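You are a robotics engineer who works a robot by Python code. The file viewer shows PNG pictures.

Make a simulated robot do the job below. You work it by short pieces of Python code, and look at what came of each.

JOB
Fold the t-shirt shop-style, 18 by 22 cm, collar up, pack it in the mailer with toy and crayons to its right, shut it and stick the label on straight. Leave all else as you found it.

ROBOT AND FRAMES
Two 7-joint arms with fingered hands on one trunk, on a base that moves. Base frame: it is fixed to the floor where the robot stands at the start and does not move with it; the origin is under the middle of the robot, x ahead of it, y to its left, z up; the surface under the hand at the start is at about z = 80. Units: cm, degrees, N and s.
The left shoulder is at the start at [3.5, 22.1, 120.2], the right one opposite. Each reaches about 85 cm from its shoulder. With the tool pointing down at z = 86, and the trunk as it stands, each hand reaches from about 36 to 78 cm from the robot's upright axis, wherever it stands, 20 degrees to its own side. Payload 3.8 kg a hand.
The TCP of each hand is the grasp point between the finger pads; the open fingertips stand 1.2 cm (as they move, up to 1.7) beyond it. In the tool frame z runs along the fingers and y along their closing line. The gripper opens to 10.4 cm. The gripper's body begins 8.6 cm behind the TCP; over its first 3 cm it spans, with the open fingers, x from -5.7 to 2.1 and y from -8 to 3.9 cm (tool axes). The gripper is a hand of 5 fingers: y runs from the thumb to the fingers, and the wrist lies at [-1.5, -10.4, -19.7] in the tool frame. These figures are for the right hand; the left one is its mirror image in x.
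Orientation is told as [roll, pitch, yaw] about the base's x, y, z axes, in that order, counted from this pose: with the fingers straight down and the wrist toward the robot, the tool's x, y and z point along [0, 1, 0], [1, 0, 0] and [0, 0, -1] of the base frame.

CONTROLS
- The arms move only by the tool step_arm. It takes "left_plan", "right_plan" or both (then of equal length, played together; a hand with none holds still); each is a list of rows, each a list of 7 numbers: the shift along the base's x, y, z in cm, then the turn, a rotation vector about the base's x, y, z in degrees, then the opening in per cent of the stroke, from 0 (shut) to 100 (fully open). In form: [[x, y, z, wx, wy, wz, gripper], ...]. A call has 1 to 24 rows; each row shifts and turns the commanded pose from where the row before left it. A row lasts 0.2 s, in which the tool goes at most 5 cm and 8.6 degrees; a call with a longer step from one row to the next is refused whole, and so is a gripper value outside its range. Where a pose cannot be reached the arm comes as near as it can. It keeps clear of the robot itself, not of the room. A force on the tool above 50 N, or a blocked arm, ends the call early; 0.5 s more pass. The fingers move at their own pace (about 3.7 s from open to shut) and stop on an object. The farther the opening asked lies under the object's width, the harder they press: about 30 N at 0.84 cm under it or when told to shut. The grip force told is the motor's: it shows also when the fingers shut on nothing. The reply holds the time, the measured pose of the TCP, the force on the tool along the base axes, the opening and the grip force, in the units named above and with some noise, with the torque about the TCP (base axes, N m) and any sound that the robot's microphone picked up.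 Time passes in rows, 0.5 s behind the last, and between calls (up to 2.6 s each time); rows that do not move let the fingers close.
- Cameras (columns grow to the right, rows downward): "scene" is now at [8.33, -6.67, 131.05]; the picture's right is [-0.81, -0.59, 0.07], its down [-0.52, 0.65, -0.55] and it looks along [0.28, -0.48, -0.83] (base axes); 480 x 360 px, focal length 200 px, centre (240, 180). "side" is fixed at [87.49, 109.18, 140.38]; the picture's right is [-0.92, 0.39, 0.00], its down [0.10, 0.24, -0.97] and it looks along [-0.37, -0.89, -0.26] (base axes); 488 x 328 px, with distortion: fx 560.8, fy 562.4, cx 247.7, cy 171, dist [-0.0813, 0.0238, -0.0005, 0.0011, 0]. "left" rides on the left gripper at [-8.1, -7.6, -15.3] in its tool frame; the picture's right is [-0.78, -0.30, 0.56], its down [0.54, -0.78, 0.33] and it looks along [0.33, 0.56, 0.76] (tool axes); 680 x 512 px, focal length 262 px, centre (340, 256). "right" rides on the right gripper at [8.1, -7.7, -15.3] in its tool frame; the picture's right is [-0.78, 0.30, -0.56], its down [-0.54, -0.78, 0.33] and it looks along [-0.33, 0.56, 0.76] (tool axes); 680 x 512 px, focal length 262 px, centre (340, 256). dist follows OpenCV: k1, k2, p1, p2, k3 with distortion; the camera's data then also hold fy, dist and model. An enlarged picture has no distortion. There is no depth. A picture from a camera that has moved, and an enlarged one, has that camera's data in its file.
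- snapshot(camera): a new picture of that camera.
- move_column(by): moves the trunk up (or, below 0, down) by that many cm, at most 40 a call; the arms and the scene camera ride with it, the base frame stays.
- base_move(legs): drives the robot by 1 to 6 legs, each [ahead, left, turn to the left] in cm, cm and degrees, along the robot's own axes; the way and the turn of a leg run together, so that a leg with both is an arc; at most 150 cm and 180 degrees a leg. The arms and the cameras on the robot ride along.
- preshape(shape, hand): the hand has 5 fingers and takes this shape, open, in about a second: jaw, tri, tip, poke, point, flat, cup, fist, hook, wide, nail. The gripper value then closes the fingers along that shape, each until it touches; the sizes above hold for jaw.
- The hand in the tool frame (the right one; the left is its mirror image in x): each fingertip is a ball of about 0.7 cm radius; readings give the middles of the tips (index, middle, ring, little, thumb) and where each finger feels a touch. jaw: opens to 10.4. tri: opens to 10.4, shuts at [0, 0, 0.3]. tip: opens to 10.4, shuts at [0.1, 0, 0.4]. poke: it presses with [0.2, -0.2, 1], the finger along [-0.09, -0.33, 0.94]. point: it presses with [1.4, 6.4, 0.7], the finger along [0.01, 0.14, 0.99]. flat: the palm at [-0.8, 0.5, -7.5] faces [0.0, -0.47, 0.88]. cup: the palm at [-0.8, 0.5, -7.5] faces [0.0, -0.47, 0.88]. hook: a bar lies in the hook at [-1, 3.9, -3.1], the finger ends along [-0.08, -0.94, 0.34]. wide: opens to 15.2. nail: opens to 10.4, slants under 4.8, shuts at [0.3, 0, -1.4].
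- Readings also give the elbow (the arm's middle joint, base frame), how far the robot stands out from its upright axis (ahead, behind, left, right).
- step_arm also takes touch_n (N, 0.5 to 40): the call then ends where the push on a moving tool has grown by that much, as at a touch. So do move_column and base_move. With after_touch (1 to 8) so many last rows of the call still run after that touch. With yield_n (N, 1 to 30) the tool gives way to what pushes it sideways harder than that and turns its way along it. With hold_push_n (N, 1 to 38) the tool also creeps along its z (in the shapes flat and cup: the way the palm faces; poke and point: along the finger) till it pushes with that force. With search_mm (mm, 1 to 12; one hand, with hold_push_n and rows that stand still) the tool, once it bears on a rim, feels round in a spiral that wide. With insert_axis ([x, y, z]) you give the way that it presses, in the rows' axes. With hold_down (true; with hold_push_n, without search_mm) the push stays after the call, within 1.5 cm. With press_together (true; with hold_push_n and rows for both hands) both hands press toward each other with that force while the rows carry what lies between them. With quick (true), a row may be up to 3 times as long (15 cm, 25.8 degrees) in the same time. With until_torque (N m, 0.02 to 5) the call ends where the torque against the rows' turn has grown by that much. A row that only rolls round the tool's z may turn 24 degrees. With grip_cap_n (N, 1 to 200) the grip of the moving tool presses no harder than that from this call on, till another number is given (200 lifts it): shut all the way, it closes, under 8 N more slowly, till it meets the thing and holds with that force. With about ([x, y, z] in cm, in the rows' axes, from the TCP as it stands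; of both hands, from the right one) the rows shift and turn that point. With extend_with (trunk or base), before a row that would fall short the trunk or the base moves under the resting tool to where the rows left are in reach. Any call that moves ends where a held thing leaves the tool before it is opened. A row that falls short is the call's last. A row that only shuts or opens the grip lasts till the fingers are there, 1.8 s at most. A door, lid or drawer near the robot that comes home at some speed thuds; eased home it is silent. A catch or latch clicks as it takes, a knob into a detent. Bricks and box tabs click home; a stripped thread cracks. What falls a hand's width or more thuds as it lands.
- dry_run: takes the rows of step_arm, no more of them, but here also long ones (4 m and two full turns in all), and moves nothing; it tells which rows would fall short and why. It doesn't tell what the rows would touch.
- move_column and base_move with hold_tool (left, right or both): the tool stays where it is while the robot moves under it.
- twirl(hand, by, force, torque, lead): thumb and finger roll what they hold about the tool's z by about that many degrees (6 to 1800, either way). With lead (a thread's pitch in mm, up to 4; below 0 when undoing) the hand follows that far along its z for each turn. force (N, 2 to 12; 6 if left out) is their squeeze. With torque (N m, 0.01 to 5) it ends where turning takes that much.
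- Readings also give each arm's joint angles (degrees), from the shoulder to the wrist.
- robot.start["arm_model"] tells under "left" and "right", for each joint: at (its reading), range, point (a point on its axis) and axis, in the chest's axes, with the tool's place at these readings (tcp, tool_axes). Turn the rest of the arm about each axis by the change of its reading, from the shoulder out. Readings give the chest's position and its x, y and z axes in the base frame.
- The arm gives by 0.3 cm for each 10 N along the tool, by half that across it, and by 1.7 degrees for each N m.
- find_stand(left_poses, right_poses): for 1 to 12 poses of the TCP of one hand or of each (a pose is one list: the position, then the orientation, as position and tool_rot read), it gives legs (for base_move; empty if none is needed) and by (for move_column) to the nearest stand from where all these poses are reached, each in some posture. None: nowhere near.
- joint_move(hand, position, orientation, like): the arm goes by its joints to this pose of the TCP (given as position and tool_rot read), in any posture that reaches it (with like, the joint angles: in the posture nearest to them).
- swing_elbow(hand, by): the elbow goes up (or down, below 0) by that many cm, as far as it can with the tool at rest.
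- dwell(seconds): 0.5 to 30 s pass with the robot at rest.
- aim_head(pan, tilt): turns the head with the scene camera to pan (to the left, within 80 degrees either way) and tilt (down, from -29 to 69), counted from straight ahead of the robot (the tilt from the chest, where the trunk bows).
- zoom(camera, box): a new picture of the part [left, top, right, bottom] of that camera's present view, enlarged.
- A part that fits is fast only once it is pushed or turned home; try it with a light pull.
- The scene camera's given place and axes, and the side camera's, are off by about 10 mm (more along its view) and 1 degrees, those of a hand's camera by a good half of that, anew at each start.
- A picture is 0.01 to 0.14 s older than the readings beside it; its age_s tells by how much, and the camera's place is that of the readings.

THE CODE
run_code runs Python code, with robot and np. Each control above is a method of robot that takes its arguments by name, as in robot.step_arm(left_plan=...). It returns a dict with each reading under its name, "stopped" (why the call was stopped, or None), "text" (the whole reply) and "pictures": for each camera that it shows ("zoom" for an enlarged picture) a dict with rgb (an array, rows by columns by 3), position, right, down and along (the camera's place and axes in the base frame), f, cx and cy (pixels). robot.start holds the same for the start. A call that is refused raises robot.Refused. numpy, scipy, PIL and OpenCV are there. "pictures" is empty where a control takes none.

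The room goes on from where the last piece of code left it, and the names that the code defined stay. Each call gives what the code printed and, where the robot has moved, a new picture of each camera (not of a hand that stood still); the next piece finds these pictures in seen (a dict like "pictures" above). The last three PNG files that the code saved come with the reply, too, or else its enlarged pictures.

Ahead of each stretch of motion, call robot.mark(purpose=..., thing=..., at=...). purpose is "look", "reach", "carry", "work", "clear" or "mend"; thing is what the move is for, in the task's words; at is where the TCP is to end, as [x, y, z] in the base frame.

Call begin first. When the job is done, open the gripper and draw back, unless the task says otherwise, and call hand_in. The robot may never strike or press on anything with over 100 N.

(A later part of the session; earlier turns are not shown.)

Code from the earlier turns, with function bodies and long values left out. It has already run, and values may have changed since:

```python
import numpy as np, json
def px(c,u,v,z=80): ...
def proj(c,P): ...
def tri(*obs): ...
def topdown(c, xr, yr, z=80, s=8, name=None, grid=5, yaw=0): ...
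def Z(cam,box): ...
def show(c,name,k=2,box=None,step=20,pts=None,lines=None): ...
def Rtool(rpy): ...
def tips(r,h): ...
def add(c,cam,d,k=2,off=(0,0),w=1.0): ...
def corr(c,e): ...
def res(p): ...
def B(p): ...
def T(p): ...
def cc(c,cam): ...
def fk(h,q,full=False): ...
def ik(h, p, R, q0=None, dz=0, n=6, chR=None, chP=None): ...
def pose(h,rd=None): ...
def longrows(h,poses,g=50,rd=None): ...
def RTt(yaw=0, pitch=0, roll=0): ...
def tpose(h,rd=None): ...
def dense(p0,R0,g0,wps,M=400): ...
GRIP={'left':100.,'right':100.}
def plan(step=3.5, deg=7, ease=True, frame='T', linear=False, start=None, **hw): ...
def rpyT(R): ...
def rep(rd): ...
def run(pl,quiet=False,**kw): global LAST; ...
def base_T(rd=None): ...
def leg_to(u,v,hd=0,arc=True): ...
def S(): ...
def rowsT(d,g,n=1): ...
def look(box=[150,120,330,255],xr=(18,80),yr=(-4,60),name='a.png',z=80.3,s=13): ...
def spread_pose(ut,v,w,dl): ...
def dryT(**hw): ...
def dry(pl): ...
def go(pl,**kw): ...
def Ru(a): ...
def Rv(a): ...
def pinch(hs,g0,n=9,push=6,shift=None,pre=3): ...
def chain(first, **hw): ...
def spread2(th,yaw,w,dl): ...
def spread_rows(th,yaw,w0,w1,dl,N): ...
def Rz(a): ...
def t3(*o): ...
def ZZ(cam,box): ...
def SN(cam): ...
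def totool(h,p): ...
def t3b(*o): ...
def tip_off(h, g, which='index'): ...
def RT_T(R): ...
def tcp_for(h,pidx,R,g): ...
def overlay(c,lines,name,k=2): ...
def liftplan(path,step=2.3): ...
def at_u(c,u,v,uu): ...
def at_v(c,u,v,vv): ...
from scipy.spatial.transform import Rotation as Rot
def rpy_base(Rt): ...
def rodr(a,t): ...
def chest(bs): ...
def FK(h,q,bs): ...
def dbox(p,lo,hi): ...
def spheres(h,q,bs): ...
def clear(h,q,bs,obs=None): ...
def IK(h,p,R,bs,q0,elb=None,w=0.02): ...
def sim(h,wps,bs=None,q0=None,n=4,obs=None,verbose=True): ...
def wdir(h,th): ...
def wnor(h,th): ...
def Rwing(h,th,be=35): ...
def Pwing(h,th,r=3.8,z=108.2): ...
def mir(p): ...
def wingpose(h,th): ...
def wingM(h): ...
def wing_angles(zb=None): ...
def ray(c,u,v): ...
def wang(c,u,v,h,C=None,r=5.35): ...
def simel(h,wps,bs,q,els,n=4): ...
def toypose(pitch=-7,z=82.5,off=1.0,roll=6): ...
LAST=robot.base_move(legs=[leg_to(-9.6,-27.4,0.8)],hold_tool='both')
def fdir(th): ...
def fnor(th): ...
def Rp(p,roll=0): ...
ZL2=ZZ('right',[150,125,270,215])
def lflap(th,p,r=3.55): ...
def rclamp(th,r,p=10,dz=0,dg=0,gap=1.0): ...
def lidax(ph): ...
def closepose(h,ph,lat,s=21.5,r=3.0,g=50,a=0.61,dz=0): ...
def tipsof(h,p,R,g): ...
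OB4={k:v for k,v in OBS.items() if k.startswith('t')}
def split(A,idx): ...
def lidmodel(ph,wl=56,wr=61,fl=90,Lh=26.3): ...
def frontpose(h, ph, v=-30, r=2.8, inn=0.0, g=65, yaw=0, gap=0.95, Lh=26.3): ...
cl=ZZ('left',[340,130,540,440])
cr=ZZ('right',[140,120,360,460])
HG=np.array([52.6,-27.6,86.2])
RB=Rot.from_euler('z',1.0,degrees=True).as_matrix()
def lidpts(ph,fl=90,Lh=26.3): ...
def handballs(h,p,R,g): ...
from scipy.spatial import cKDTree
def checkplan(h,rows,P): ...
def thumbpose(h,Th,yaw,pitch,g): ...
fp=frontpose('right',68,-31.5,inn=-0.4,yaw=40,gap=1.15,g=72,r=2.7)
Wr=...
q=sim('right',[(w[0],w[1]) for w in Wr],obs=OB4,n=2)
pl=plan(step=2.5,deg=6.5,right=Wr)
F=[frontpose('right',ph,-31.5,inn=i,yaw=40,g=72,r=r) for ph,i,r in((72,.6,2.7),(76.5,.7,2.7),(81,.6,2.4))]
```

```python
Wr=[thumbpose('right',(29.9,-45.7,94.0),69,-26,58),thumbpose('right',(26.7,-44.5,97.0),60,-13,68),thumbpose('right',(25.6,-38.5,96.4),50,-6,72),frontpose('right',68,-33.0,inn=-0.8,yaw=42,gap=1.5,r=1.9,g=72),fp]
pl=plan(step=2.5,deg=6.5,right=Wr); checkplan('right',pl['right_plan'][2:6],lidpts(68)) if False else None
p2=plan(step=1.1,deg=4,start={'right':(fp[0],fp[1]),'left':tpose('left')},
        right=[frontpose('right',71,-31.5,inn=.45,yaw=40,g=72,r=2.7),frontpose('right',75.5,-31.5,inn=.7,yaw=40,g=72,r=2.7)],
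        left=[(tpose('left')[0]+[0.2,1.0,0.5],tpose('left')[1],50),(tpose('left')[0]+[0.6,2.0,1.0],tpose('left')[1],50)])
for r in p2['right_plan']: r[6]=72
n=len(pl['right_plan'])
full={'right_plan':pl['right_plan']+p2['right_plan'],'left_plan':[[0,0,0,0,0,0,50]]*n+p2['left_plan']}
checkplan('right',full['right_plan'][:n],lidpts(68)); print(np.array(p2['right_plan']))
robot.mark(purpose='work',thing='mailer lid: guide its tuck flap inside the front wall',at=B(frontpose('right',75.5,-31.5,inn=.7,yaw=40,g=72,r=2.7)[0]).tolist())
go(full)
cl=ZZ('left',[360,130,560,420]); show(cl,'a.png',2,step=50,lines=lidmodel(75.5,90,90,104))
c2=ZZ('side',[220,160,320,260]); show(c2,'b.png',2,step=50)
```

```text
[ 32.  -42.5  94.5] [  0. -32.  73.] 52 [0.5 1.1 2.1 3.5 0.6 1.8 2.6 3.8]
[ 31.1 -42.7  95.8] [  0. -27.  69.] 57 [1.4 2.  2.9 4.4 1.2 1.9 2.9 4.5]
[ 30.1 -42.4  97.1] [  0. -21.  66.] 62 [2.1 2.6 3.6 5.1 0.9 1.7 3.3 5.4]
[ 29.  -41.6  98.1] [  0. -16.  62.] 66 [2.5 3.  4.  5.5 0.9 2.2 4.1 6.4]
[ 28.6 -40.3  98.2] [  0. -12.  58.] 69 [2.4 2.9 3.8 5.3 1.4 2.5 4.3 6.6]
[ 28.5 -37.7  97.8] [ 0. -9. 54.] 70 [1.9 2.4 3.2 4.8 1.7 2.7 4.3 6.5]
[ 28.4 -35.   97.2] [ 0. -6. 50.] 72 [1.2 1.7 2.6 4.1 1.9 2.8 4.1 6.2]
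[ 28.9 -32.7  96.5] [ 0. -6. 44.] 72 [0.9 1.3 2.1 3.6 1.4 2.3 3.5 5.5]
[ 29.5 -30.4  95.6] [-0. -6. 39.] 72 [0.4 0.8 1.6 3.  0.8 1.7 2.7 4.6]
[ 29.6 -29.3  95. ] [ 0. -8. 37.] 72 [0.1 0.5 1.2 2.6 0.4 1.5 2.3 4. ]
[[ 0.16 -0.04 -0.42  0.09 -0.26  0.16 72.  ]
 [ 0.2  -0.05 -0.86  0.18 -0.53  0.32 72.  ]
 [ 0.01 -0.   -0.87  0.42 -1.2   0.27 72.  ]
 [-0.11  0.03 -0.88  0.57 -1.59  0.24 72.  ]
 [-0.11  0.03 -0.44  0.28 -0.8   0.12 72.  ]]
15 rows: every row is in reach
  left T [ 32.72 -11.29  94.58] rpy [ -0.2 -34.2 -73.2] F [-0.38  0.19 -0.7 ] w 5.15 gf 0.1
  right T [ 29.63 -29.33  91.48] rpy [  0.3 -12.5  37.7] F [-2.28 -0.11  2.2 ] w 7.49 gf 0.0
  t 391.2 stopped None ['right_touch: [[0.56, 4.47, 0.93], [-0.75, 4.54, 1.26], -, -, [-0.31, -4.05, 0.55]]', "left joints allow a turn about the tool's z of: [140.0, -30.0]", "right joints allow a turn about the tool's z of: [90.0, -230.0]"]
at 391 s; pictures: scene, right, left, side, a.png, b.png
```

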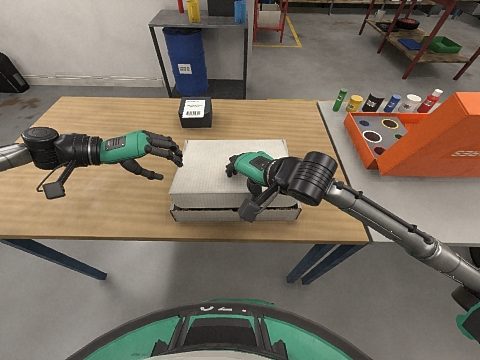

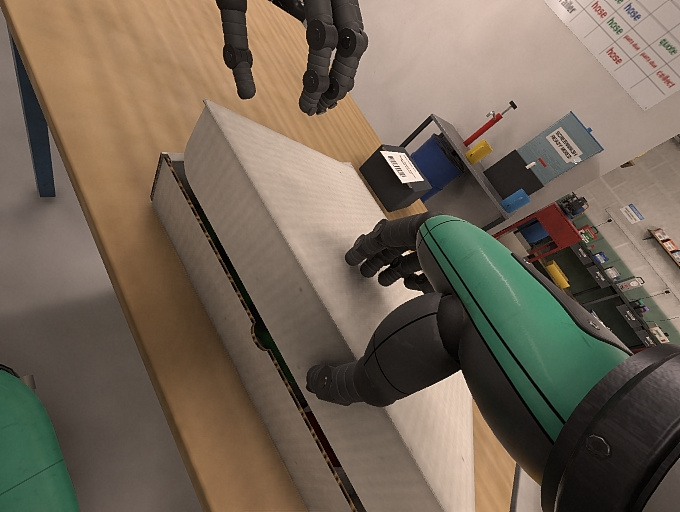

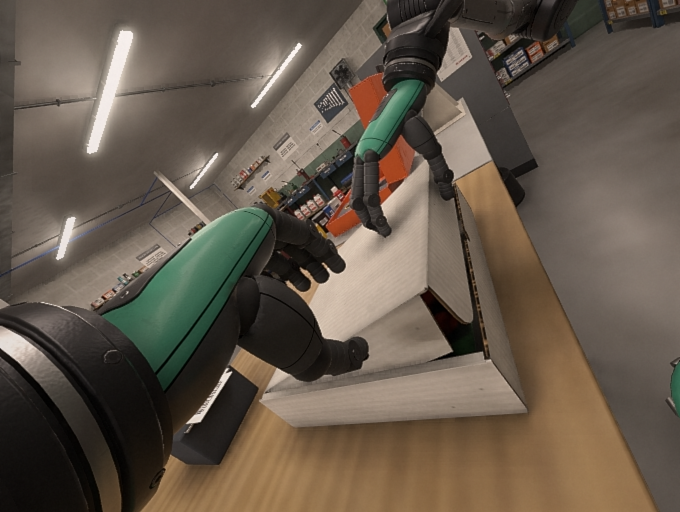

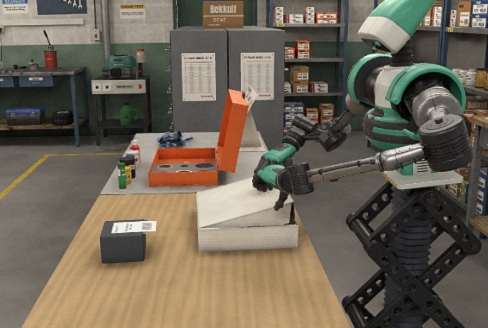

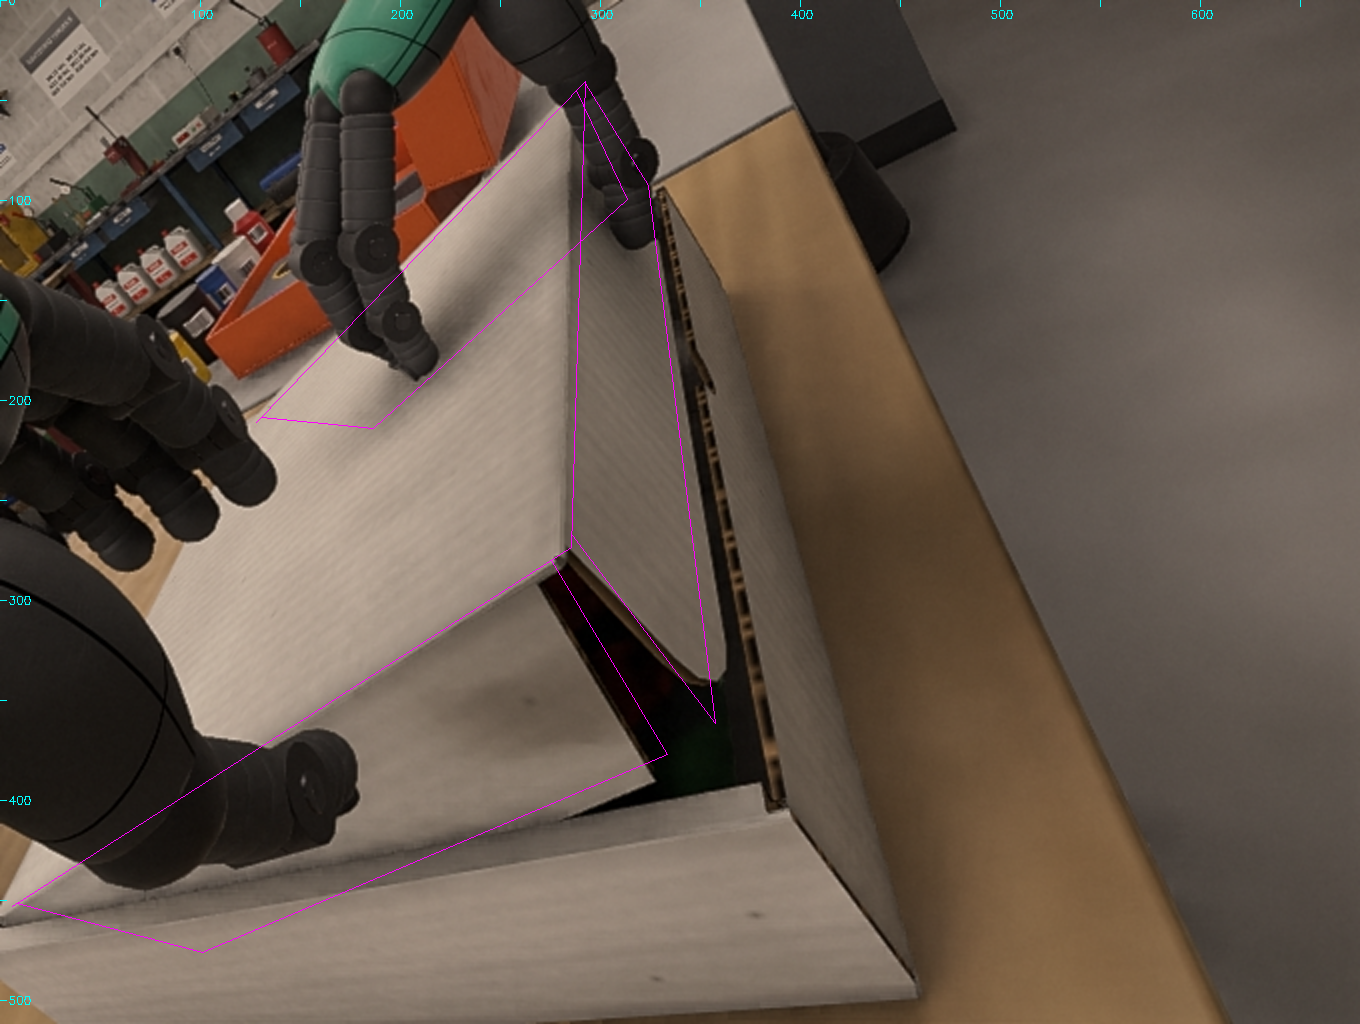

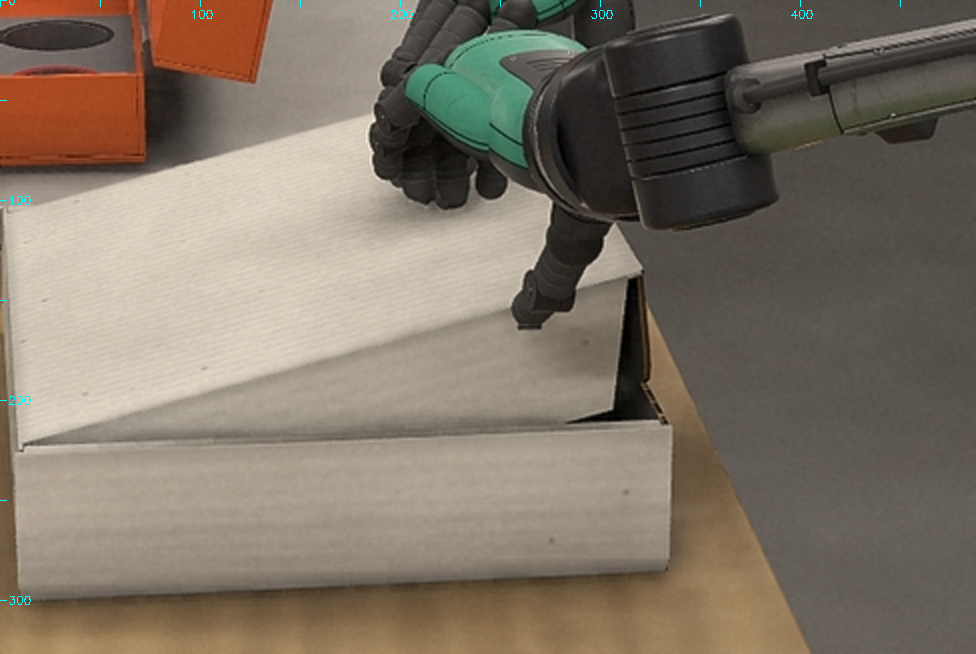

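```python
cr=ZZ('right',[130,120,380,470]); show(cr,'b.png',2,step=50)
cl2=ZZ('left',[440,200,510,370]); show(cl2,'a.png',2,step=50)
```

```text
at 391 s; pictures: b.png, a.png
```

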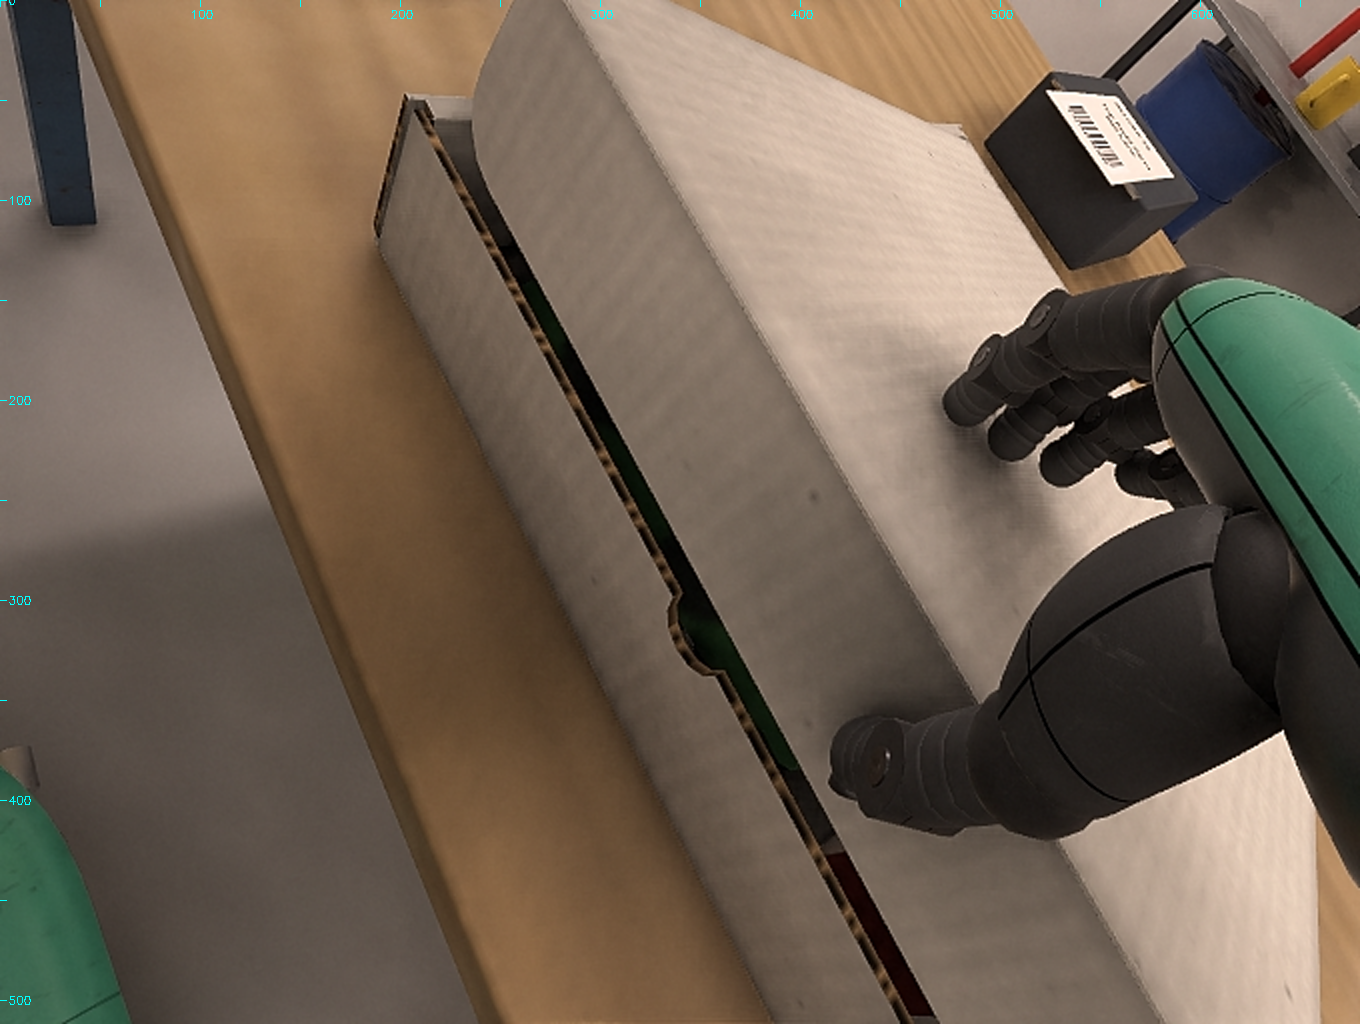

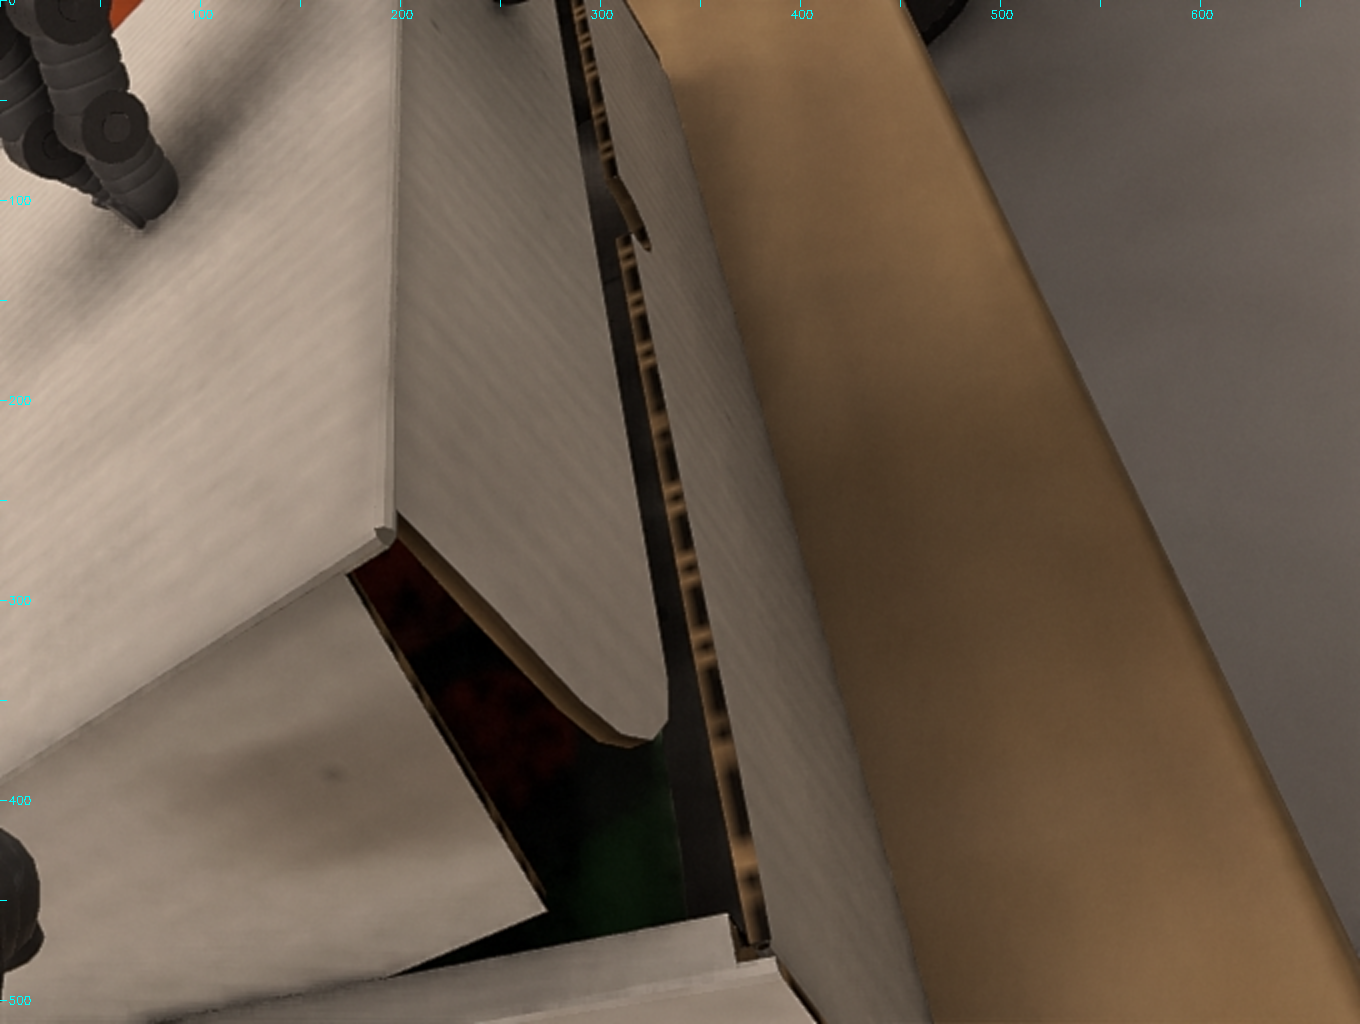

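```python
def ray(c,u,v):
    d=np.array(c['along'])+np.array(c['right'])*(u-c['cx'])/c['f']+np.array(c['down'])*(v-c['cy'])/c['f']
    return T(np.array(c['position'])),T(d)/np.linalg.norm(d)
def plane(c,a,b):
    o,d1=ray(c,*a);_,d2=ray(c,*b);n=np.cross(d1,d2);return o,n/np.linalg.norm(n)
def meet(pls,v):
    A=np.array([[n[0],n[2]] for o,n in pls]);b=np.array([n@o-n[1]*v for o,n in pls]);return np.linalg.lstsq(A,b,rcond=None)[0].round(2)
fl_l=plane(cl2,(277.5,0),(334,338)); fl_r=plane(cr,(243,95),(468,508))
w_l=plane(cl2,(308,120),(368.5,467)); w_r=plane(cr,(218,65),(455,506))
for v in(-15,-28,-38): print(v,'flap',meet([fl_l,fl_r],v),'wall',meet([w_l,w_r],v))
print('wall at 86.2',T(px(cl2,308,120,86.2)),T(px(cl2,368.5,467,86.2)),T(px(cr,218,65,86.2)),T(px(cr,455,506,86.2)))
for z in (86.6,87,87.4): print(z,T(px(cl2,334,338,z)),T(px(cl2,277.5,0,z)),T(px(cr,243,95,z)))
print('crease',at_v(cl2,199,256,-12.6),'flap side edge',at_v(cl2,301,359,-12.6))
print(ray(cl2,0,0)[0],ray(cr,0,0)[0])
cs=ZZ('side',[270,190,310,235]); show(cs,'a.png',2,step=50)
```

```text
-15 flap [26.86 85.92] wall [26.8  85.15]
-28 flap [27.29 85.84] wall [27.09 85.28]
-38 flap [27.63 85.78] wall [27.31 85.37]
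wall at 86.2 [ 33.8  -17.26  86.2 ] [28.69 -2.89 86.2 ] [28.57 -3.26 86.2 ] [ 37.29 -27.66  86.2 ]
86.6 [30.1  -6.35 86.6 ] [ 37.7  -27.35  86.6 ] [29.62 -5.48 86.6 ]
87 [29.84 -6.02 87.  ] [ 37.25 -26.5   87.  ] [29.51 -5.86 87.  ]
87.4 [29.58 -5.68 87.4 ] [ 36.81 -25.65  87.4 ] [29.4  -6.23 87.4 ]
crease [ 27.02 -12.6   92.67] flap side edge [ 26.54 -12.6   89.  ]
[ 20.63   1.1  103.01] [ 16.56 -28.97 104.57]
at 391 s; pictures: a.png
```

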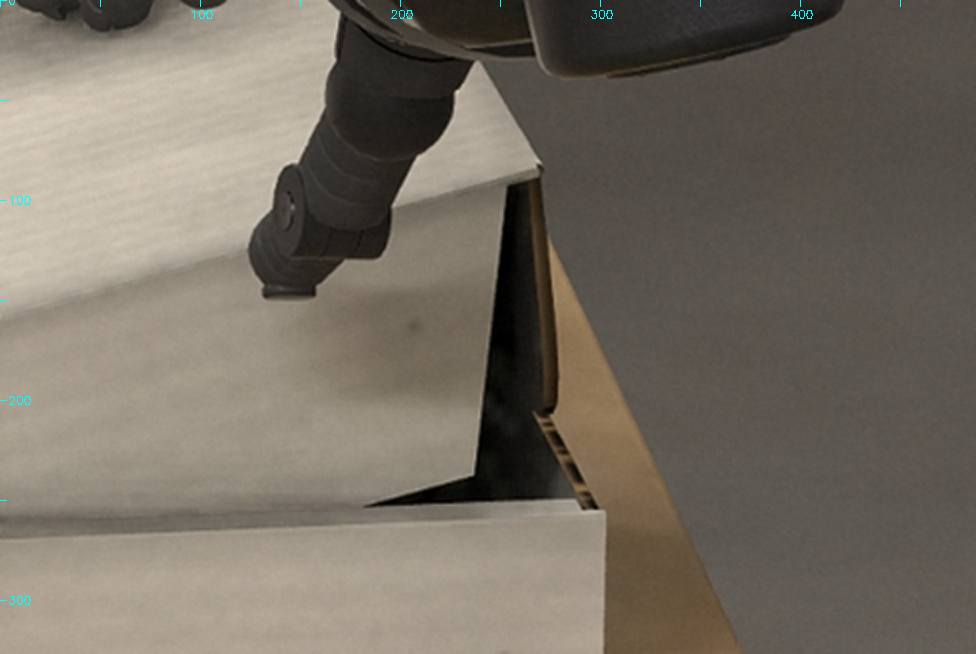

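```python
def ray(c,u,v):
    d=np.array(c['along'])+np.array(c['right'])*(u-c['cx'])/c['f']+np.array(c['down'])*(v-c['cy'])/c['f']
    return np.array(c['position'],float),d/np.linalg.norm(d)
def plane(c,a,b):
    o,d1=ray(c,*a);_,d2=ray(c,*b);n=T(np.cross(d1,d2));return T(o),n/np.linalg.norm(n)
print('wall at 86.2',T(px(cl2,308,120,86.2)),T(px(cl2,368.5,467,86.2)),T(px(cr,218,65,86.2)),T(px(cr,455,506,86.2)))
Wr=[frontpose('right',76,-31.35,inn=1.0,yaw=40,g=66,r=2.55),frontpose('right',78,-31.35,inn=1.05,yaw=40,g=66,r=2.55),frontpose('right',80.5,-31.35,inn=1.0,yaw=40,g=66,r=2.55)]
for w in Wr: print(w[0],rpyT(w[1]),tipsof('right',*w)[[0,4]])
print([T(t) for t in tips(LAST,'right')])
pl=plan(step=0.6,deg=3,ease=False,right=Wr)
rows=pl['right_plan']
for r in rows: r[6]=66
rows=[[0.04,-0.02,0,0,0,0,66]]+rows
print(np.array(rows))
robot.mark(purpose='work',thing='mailer lid: tuck the flap in',at=B(Wr[-1][0]).tolist())
go({'right_plan':rows},touch_n=7)
cl=ZZ('left',[360,130,560,420]); show(cl,'a.png',1,step=50)
cs=ZZ('side',[270,190,310,235]); show(cs,'b.png',1,step=50)
```

```text
wall at 86.2 [ 26.76 -26.91  86.2 ] [ 26.38 -11.66  86.2 ] [ 26.14 -11.98  86.2 ] [ 26.85 -37.88  86.2 ]
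[ 29.75 -29.38  91.38] [  0.   -13.94  37.91] [[ 32.66 -26.41  92.02]
 [ 26.63 -31.8   90.06]]
[ 29.63 -29.38  90.57] [  0.   -15.54  38.23] [[ 32.52 -26.41  91.32]
 [ 26.56 -31.81  89.14]]
[ 29.42 -29.4   89.57] [  0.   -17.52  38.68] [[ 32.26 -26.42  90.46]
 [ 26.41 -31.81  88.01]]
[array([ 32.89, -26.05,  92.05]), array([ 33.77, -27.44,  92.08]), array([ 34.83, -28.87,  92.41]), array([ 35.6 , -30.25,  93.77]), array([ 26.13, -32.04,  90.23])]
[[ 0.04 -0.02  0.    0.    0.    0.   66.  ]
 [ 0.08 -0.08 -0.27  0.37 -1.89  0.23 66.  ]
 [-0.09  0.03 -0.59  0.35 -0.98  0.21 66.  ]
 [-0.1   0.03 -0.53  0.36 -0.97  0.23 66.  ]
 [-0.12  0.03 -0.52  0.36 -0.97  0.24 66.  ]]
5 rows: every row is in reach
  left T [ 32.71 -11.29  94.56] rpy [ -0.2 -34.2 -73.2] F [-0.41  0.29 -0.8 ] w 5.15 gf 0.1
  right T [ 29.5  -29.44  89.54] rpy [ -0.4 -17.4  38.6] F [-1.2   1.08  2.  ] w 6.47 gf 0.9
  t 393.0 stopped None ['right_touch: [[0.7, 3.93, 0.99], [-0.67, 3.85, 1.2], -, -, [-0.12, -3.31, 0.45]]', "right joints allow a turn about the tool's z of: [100.0, -240.0]"]
at 393 s; pictures: scene, right, side, a.png, b.png
```

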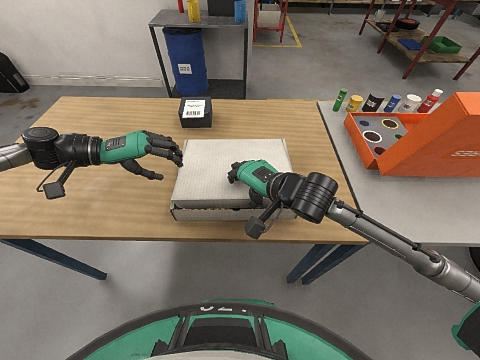

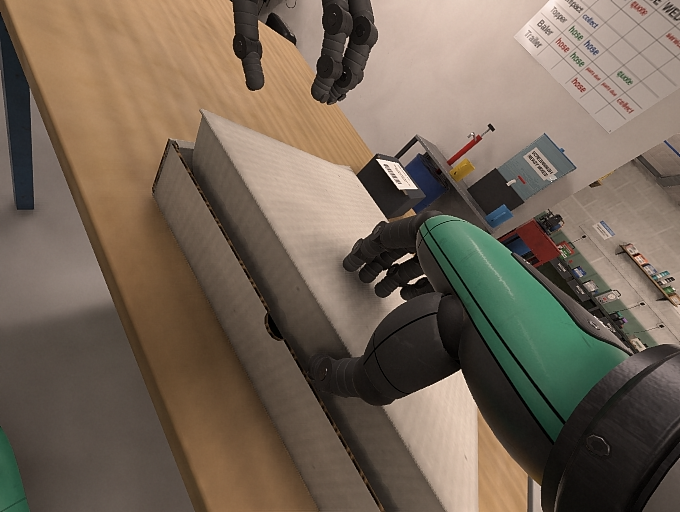

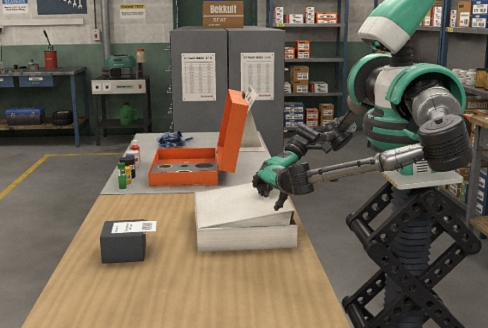

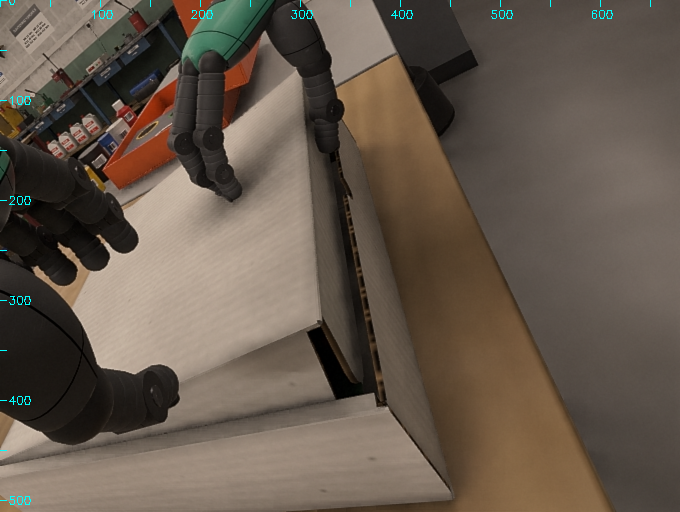

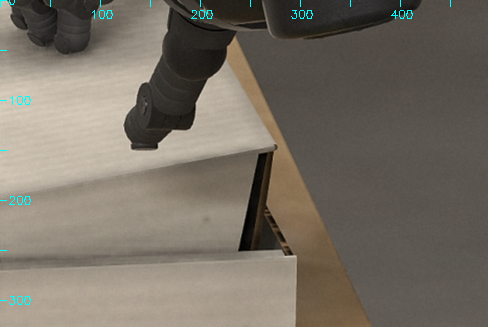

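```python
ZS=ZZ('scene',[172,90,220,134]); show(ZS,'a.png',2,step=50)
ZD=ZZ('side',[92,212,168,270]); show(ZD,'b.png',2,step=50)
ZR=ZZ('right',[350,145,430,225]); show(ZR,'c.png',2,step=50)
```

```text
at 393 s; pictures: a.png, b.png, c.png
```

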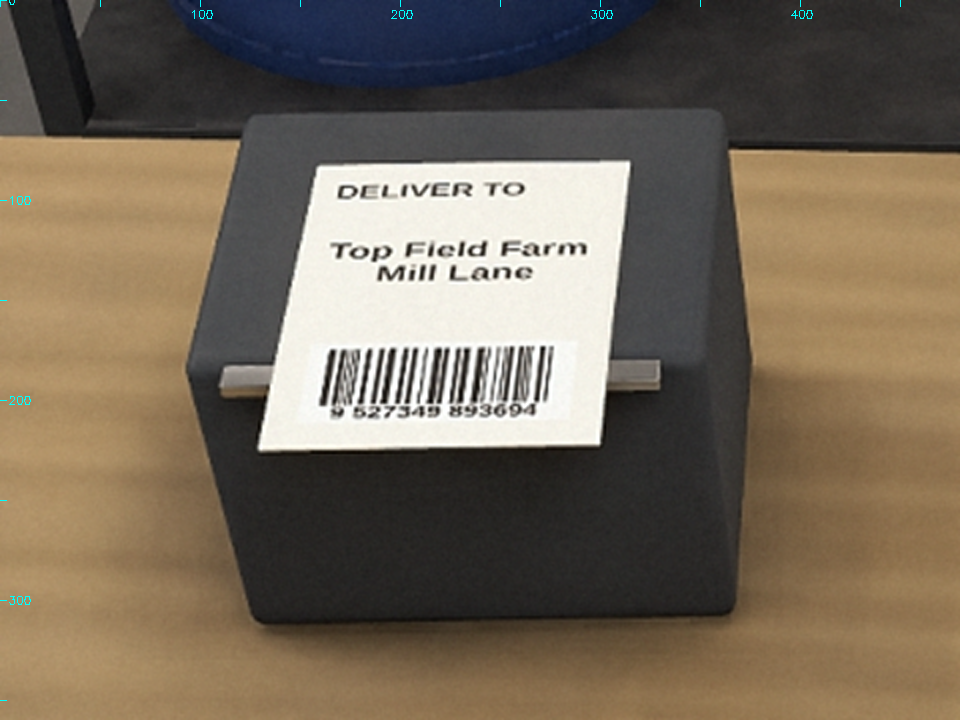

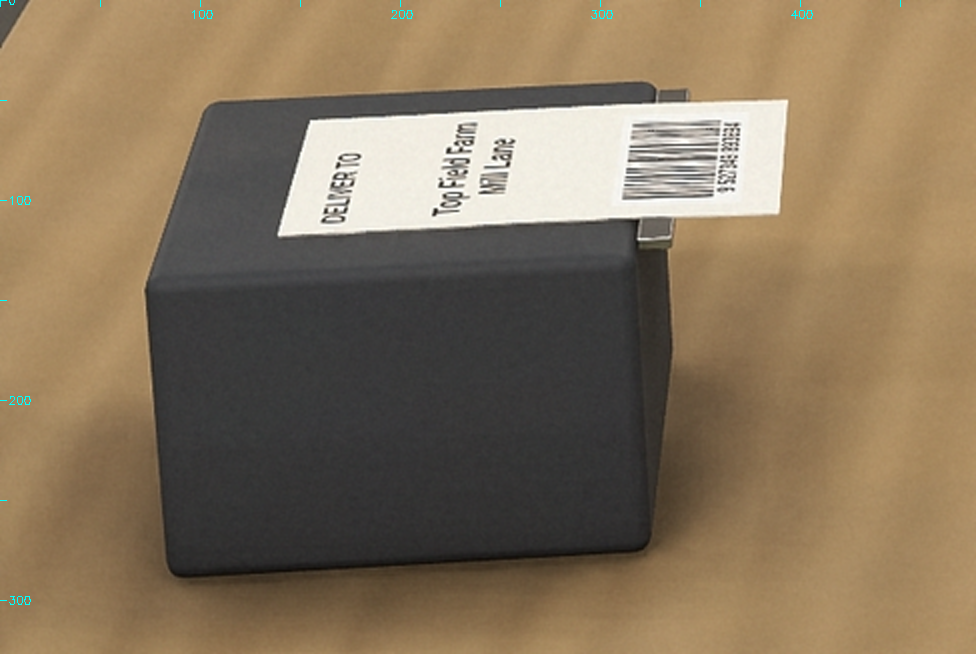

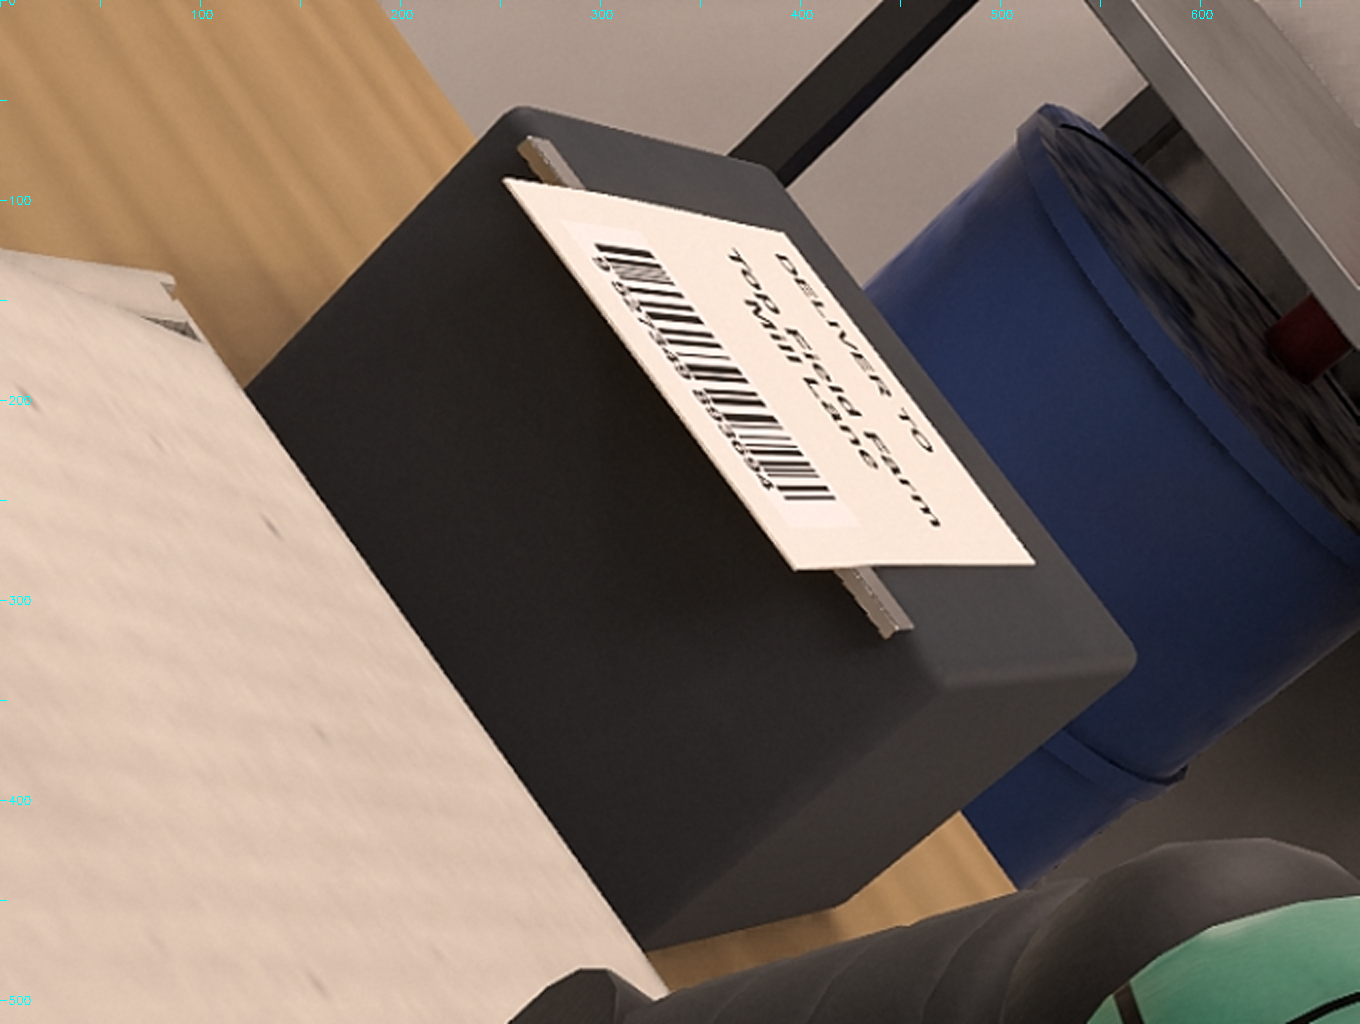

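```python
cS={'FL':(158.5,82.7),'FR':(315,80.3),'NR':(300.3,222.3),'NL':(129,225.5)}
cD={'FL':(138.7,118.3),'FR':(155,60.3),'NR':(394.2,50),'NL':(389.7,106.7)}
cR={'FL':(392,116.5),'FR':(517.5,282),'NR':(397,285),'NL':(251,89.3)}
c2={'FL':(287,117),'FR':(488,224),'NR':(325,464),'NL':(101,354)}
for k in cS:
    print(k,'S+L2',t3((ZS,*cS[k]),(ZL2,*c2[k])),'R+L2',t3((ZR,*cR[k]),(ZL2,*c2[k])),'S+D',t3((ZS,*cS[k]),(ZD,*cD[k])))
    print('   z87.1: S',T(px(ZS,*cS[k],87.1)),'L2',T(px(ZL2,*c2[k],87.1)),'R',T(px(ZR,*cR[k],87.1)),'D',T(px(ZD,*cD[k],87.1)))
print('bar',T(px(ZS,110,193,87.05)),T(px(ZS,330,190,87.05)))
```

```text
FL S+L2 (array([76.04, -6.86, 86.23]), array([0.26, 0.26])) R+L2 (array([75.12, -7.31, 87.64]), array([0.48, 0.48])) S+D (array([74.8 , -6.95, 86.97]), array([0.11, 0.11]))
   z87.1: S [74.79 -6.99 87.1 ] L2 [75.49 -7.55 87.1 ] R [77.85 -5.76 87.1 ] D [74.63 -6.35 87.1 ]
FR S+L2 (array([ 76.46, -14.58,  86.26]), array([0.25, 0.25])) R+L2 (array([ 75.61, -14.83,  87.59]), array([0.44, 0.44])) S+D (array([ 75.25, -14.54,  86.96]), array([0.1, 0.1]))
   z87.1: S [ 75.21 -14.58  87.1 ] L2 [ 75.93 -15.12  87.1 ] R [ 78.02 -13.77  87.1 ] D [ 75.09 -13.91  87.1 ]
NR S+L2 (array([ 64.85, -15.21,  86.24]), array([0.24, 0.24])) R+L2 (array([ 64.34, -15.39,  87.39]), array([0.44, 0.44])) S+D (array([ 63.88, -15.16,  86.91]), array([0.09, 0.09]))
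   z87.1: S [ 63.76 -15.22  87.1 ] L2 [ 64.51 -15.74  87.1 ] R [ 65.59 -14.56  87.1 ] D [ 63.75 -14.43  87.1 ]
NL S+L2 (array([64.48, -7.47, 86.18]), array([0.24, 0.24])) R+L2 (array([63.91, -7.81, 87.42]), array([0.48, 0.48])) S+D (array([63.44, -7.57, 86.92]), array([0.09, 0.09]))
   z87.1: S [63.34 -7.64 87.1 ] L2 [64.12 -8.16 87.1 ] R [65.34 -6.64 87.1 ] D [63.32 -6.91 87.1 ]
bar [65.81 -6.32 87.05] [ 66.29 -16.27  87.05]
at 393 s; pictures: none, as the robot has not moved
```

```python
def idxpose(h,P,yaw,pitch,g):
    R=RTt(yaw,pitch); return (np.array(P,float)-R@tip_off(h,g,'index'),R,g)
print([T(t) for t in tips(LAST,'right')][0])
Wr=[idxpose('right',(32.1,-26.45,89.6),38,-12,71),idxpose('right',(31.95,-26.45,88.3),38,-6,72),idxpose('right',(31.9,-26.45,87.4),38,-4,72),idxpose('right',(31.9,-26.45,86.5),38,-4,72)]
for w in Wr: print(w[0],tipsof('right',*w)[[0,4]].ravel())
pl=plan(step=0.55,deg=4,ease=False,right=Wr); print(np.array(pl['right_plan']))
robot.mark(purpose='work',thing='mailer lid: press it shut',at=B(Wr[-2][0]).tolist())
go(pl,touch_n=7)
print([T(t) for t in tips(LAST,'right')])
cl=ZZ('left',[360,150,560,440]); show(cl,'a.png',1,step=50)
cs=ZZ('side',[190,180,310,260]); show(cs,'b.png',2,step=50)
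```

```text
[ 32.24 -26.55  90.42]
[ 28.98 -29.59  89.05] [ 32.1  -26.45  89.6   25.63 -32.2   87.81]
[ 28.76 -29.64  88.21] [ 31.95 -26.45  88.3   25.29 -32.35  87.42]
[ 28.71 -29.64  87.47] [ 31.9  -26.45  87.4   25.22 -32.37  86.83]
[ 28.71 -29.64  86.57] [ 31.9  -26.45  86.5   25.22 -32.37  85.93]
[[-0.44  0.02 -0.33 -1.09  3.79 -0.36 69.64]
 [-0.22  0.01 -0.46 -1.21  3.62 -0.14 71.39]
 [-0.11  0.01 -0.55 -1.26  3.47 -0.   72.  ]
 [-0.04  0.01 -0.54 -0.5   1.37  0.   72.  ]
 [-0.    0.   -0.54 -0.17  0.47  0.   72.  ]
 [ 0.    0.   -0.54  0.    0.    0.   72.  ]]
6 rows: every row is in reach
  left T [ 32.71 -11.31  94.56] rpy [ -0.2 -34.2 -73.2] F [-0.38 -0.12 -0.8 ] w 5.15 gf 0.1
  right T [ 28.77 -29.61  87.06] rpy [-0.1 -4.7 38.2] F [-0.16 -0.16  2.  ] w 7.49 gf 0.1
  t 395.4 stopped stopped in row 6 (right hand): the force on the tool changed by as much as was asked; the commanded pose now lies on the row's line, as far along as the tool got ['right_touch: [-, [-1.08, 4.6, 1.29], -, -, -]', "right joints allow a turn about the tool's z of: [90.0, -220.0]", "stopped in row 6 (right hand): the force on the tool changed by as much as was asked; the commanded pose now lies on the row's line, as far along as the tool got"]
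[array([ 31.95, -26.33,  87.06]), array([ 32.94, -27.68,  87.04]), array([ 34.05, -29.05,  87.35]), array([ 34.85, -30.07,  88.82]), array([ 25.26, -32.41,  86.43])]
at 395 s; pictures: scene, right, side, a.png, b.png
```

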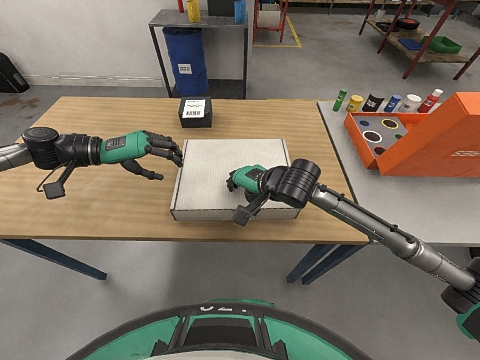

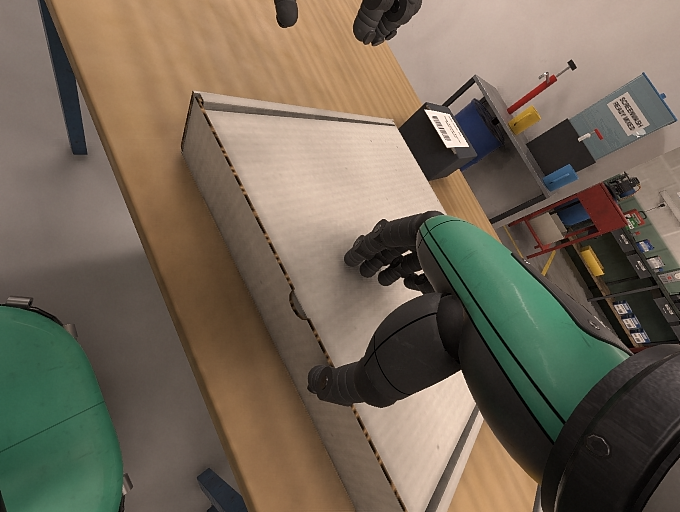

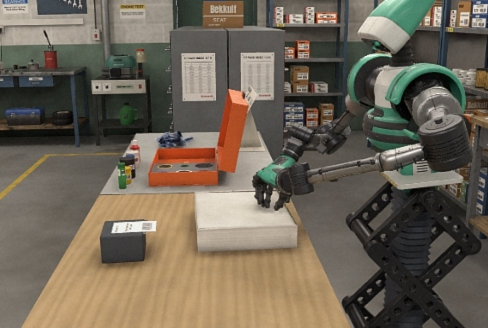

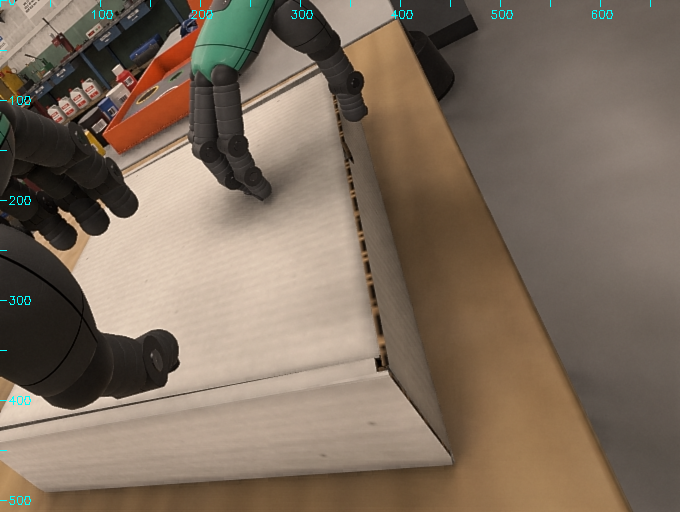

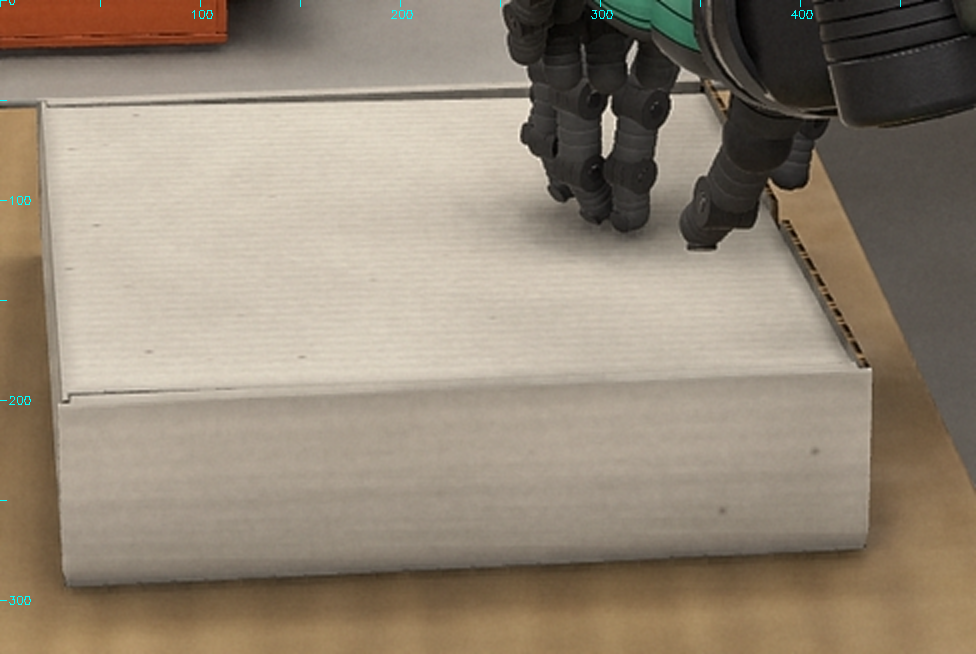

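```python
OB5=dict(OB4); OB5['box']=([26.3,-44.6,79],[53.3,-10.4,86.3]); OB5['disp']=([66.5,-17.5,79],[79.5,-4.5,87.0])
pL,RL=tpose('left'); pR,RR=tpose('right')
Wl=[(np.array([37.0,-10.5,96.5]),RTt(-58,-37),42),(np.array([47,-10.5,96.5]),RTt(-28,-43),30),(np.array([56,-11.3,92.8]),RTt(-3,-48),25),(np.array([60,-11.6,89.8]),RTt(3,-50),25)]
Wr=[(pR+[0.3,-0.5,3.0],RTt(41,-4),64),(np.array([34,-34,94.0]),RTt(50,-2),45),(np.array([41,-38.5,95.5]),RTt(62,0),28),(np.array([43.5,-39.5,95.5]),RTt(65,0),25)]
sim('left',[(w[0],w[1]) for w in Wl],obs=OB5,n=4); sim('right',[(w[0],w[1]) for w in Wr],obs=OB5,n=3)
pl=plan(step=3.5,deg=7,left=Wl,right=Wr); print(np.array(pl['left_plan']),np.array(pl['right_plan'])); print(dry(pl))
```

```text
left [37.0, -10.5, 96.5] err 0.0 elbow [0.0, 23.0, 116.0] q [50, 81, -67, 115, 162, -21, -94] (13.5, 'box', 'knuck')
left [47.0, -10.5, 96.5] err 0.0 elbow [4.0, 21.0, 110.0] q [41, 67, -57, 114, 161, 15, -93] (13.3, 'box', 'hand')
left [56.0, -11.3, 92.8] err 0.0 elbow [9.0, 12.0, 102.0] q [40, 41, -55, 96, 145, 41, -91] (6.2, 'box', 'wrist')
left [60.0, -11.6, 89.8] err 0.0 elbow [12.0, 7.0, 100.0] q [41, 30, -55, 81, 134, 42, -84] (2.3, 'box', 'wrist')
right [29.1, -30.1, 90.1] err 0.0 elbow [6.0, -67.0, 100.0] q [31, 41, -49, 131, 33, -72, 24] (7.0, 'box', 'knuck')
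right [34.0, -34.0, 94.0] err 0.0 elbow [9.0, -68.0, 103.0] q [40, 44, -42, 123, 55, -72, 6] (10.1, 'box', 'knuck')
right [41.0, -38.5, 95.5] err 0.0 elbow [12.0, -67.0, 105.0] q [49, 40, -39, 102, 72, -76, -21] (13.2, 'box', 'knuck')
right [43.5, -39.5, 95.5] err 0.0 elbow [13.0, -66.0, 105.0] q [52, 38, -40, 94, 75, -77, -28] (12.1, 'tlid3', 'fore')
[[ 0.92 -0.04  0.58 -0.61 -0.1   3.35 48.25]
 [ 1.89 -0.17  1.03 -1.21 -0.21  6.69 44.76]
 [ 1.92 -0.48  0.33 -1.21 -0.3   6.69 41.43]
 [ 2.01 -0.66  0.   -1.18 -0.65  6.67 38.76]
 [ 2.1  -0.69  0.   -1.18 -0.65  6.67 36.09]
 [ 2.17 -0.71  0.   -1.18 -0.65  6.67 33.42]
 [ 2.2  -0.72  0.   -1.18 -0.65  6.67 30.75]
 [ 2.19 -0.77 -0.2  -0.87 -0.99  6.67 29.04]
 [ 2.17 -0.93 -0.82 -0.74 -1.12  6.67 27.71]
 [ 2.2  -1.01 -1.24 -0.74 -1.12  6.67 26.37]
 [ 2.31 -1.02 -1.4  -0.74 -1.12  6.67 25.04]
 [ 2.48 -1.03 -1.88 -0.43 -1.29  4.15 25.  ]
 [ 1.29 -0.53 -1.16 -0.21 -0.65  2.04 25.  ]] [[ 0.01 -0.04  0.72 -0.04  0.15  0.61 70.25]
 [ 0.05 -0.25  1.35 -0.07  0.3   1.23 66.75]
 [ 0.1  -0.38  1.15 -0.1   0.32  1.39 63.1 ]
 [ 0.41 -0.76  1.04 -0.2   0.4   2.   58.88]
 [ 0.75 -1.15  0.97 -0.2   0.4   2.   54.65]
 [ 0.96 -1.38  0.85 -0.2   0.4   2.   50.42]
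 [ 1.03 -1.45  0.69 -0.2   0.4   2.   46.19]
 [ 1.11 -1.52  0.56 -0.29  0.41  2.86 41.74]
 [ 1.38 -1.83  0.53 -0.33  0.42  3.2  37.2 ]
 [ 1.52 -1.86  0.4  -0.33  0.42  3.2  32.66]
 [ 1.49 -1.59  0.17 -0.33  0.42  3.2  28.13]
 [ 1.41 -1.23  0.   -0.01  0.01  2.07 26.02]
 [ 0.7  -0.53  0.    0.    0.    1.02 25.  ]]
13 rows: every row is in reach
True
at 395 s; pictures: scene, side
```

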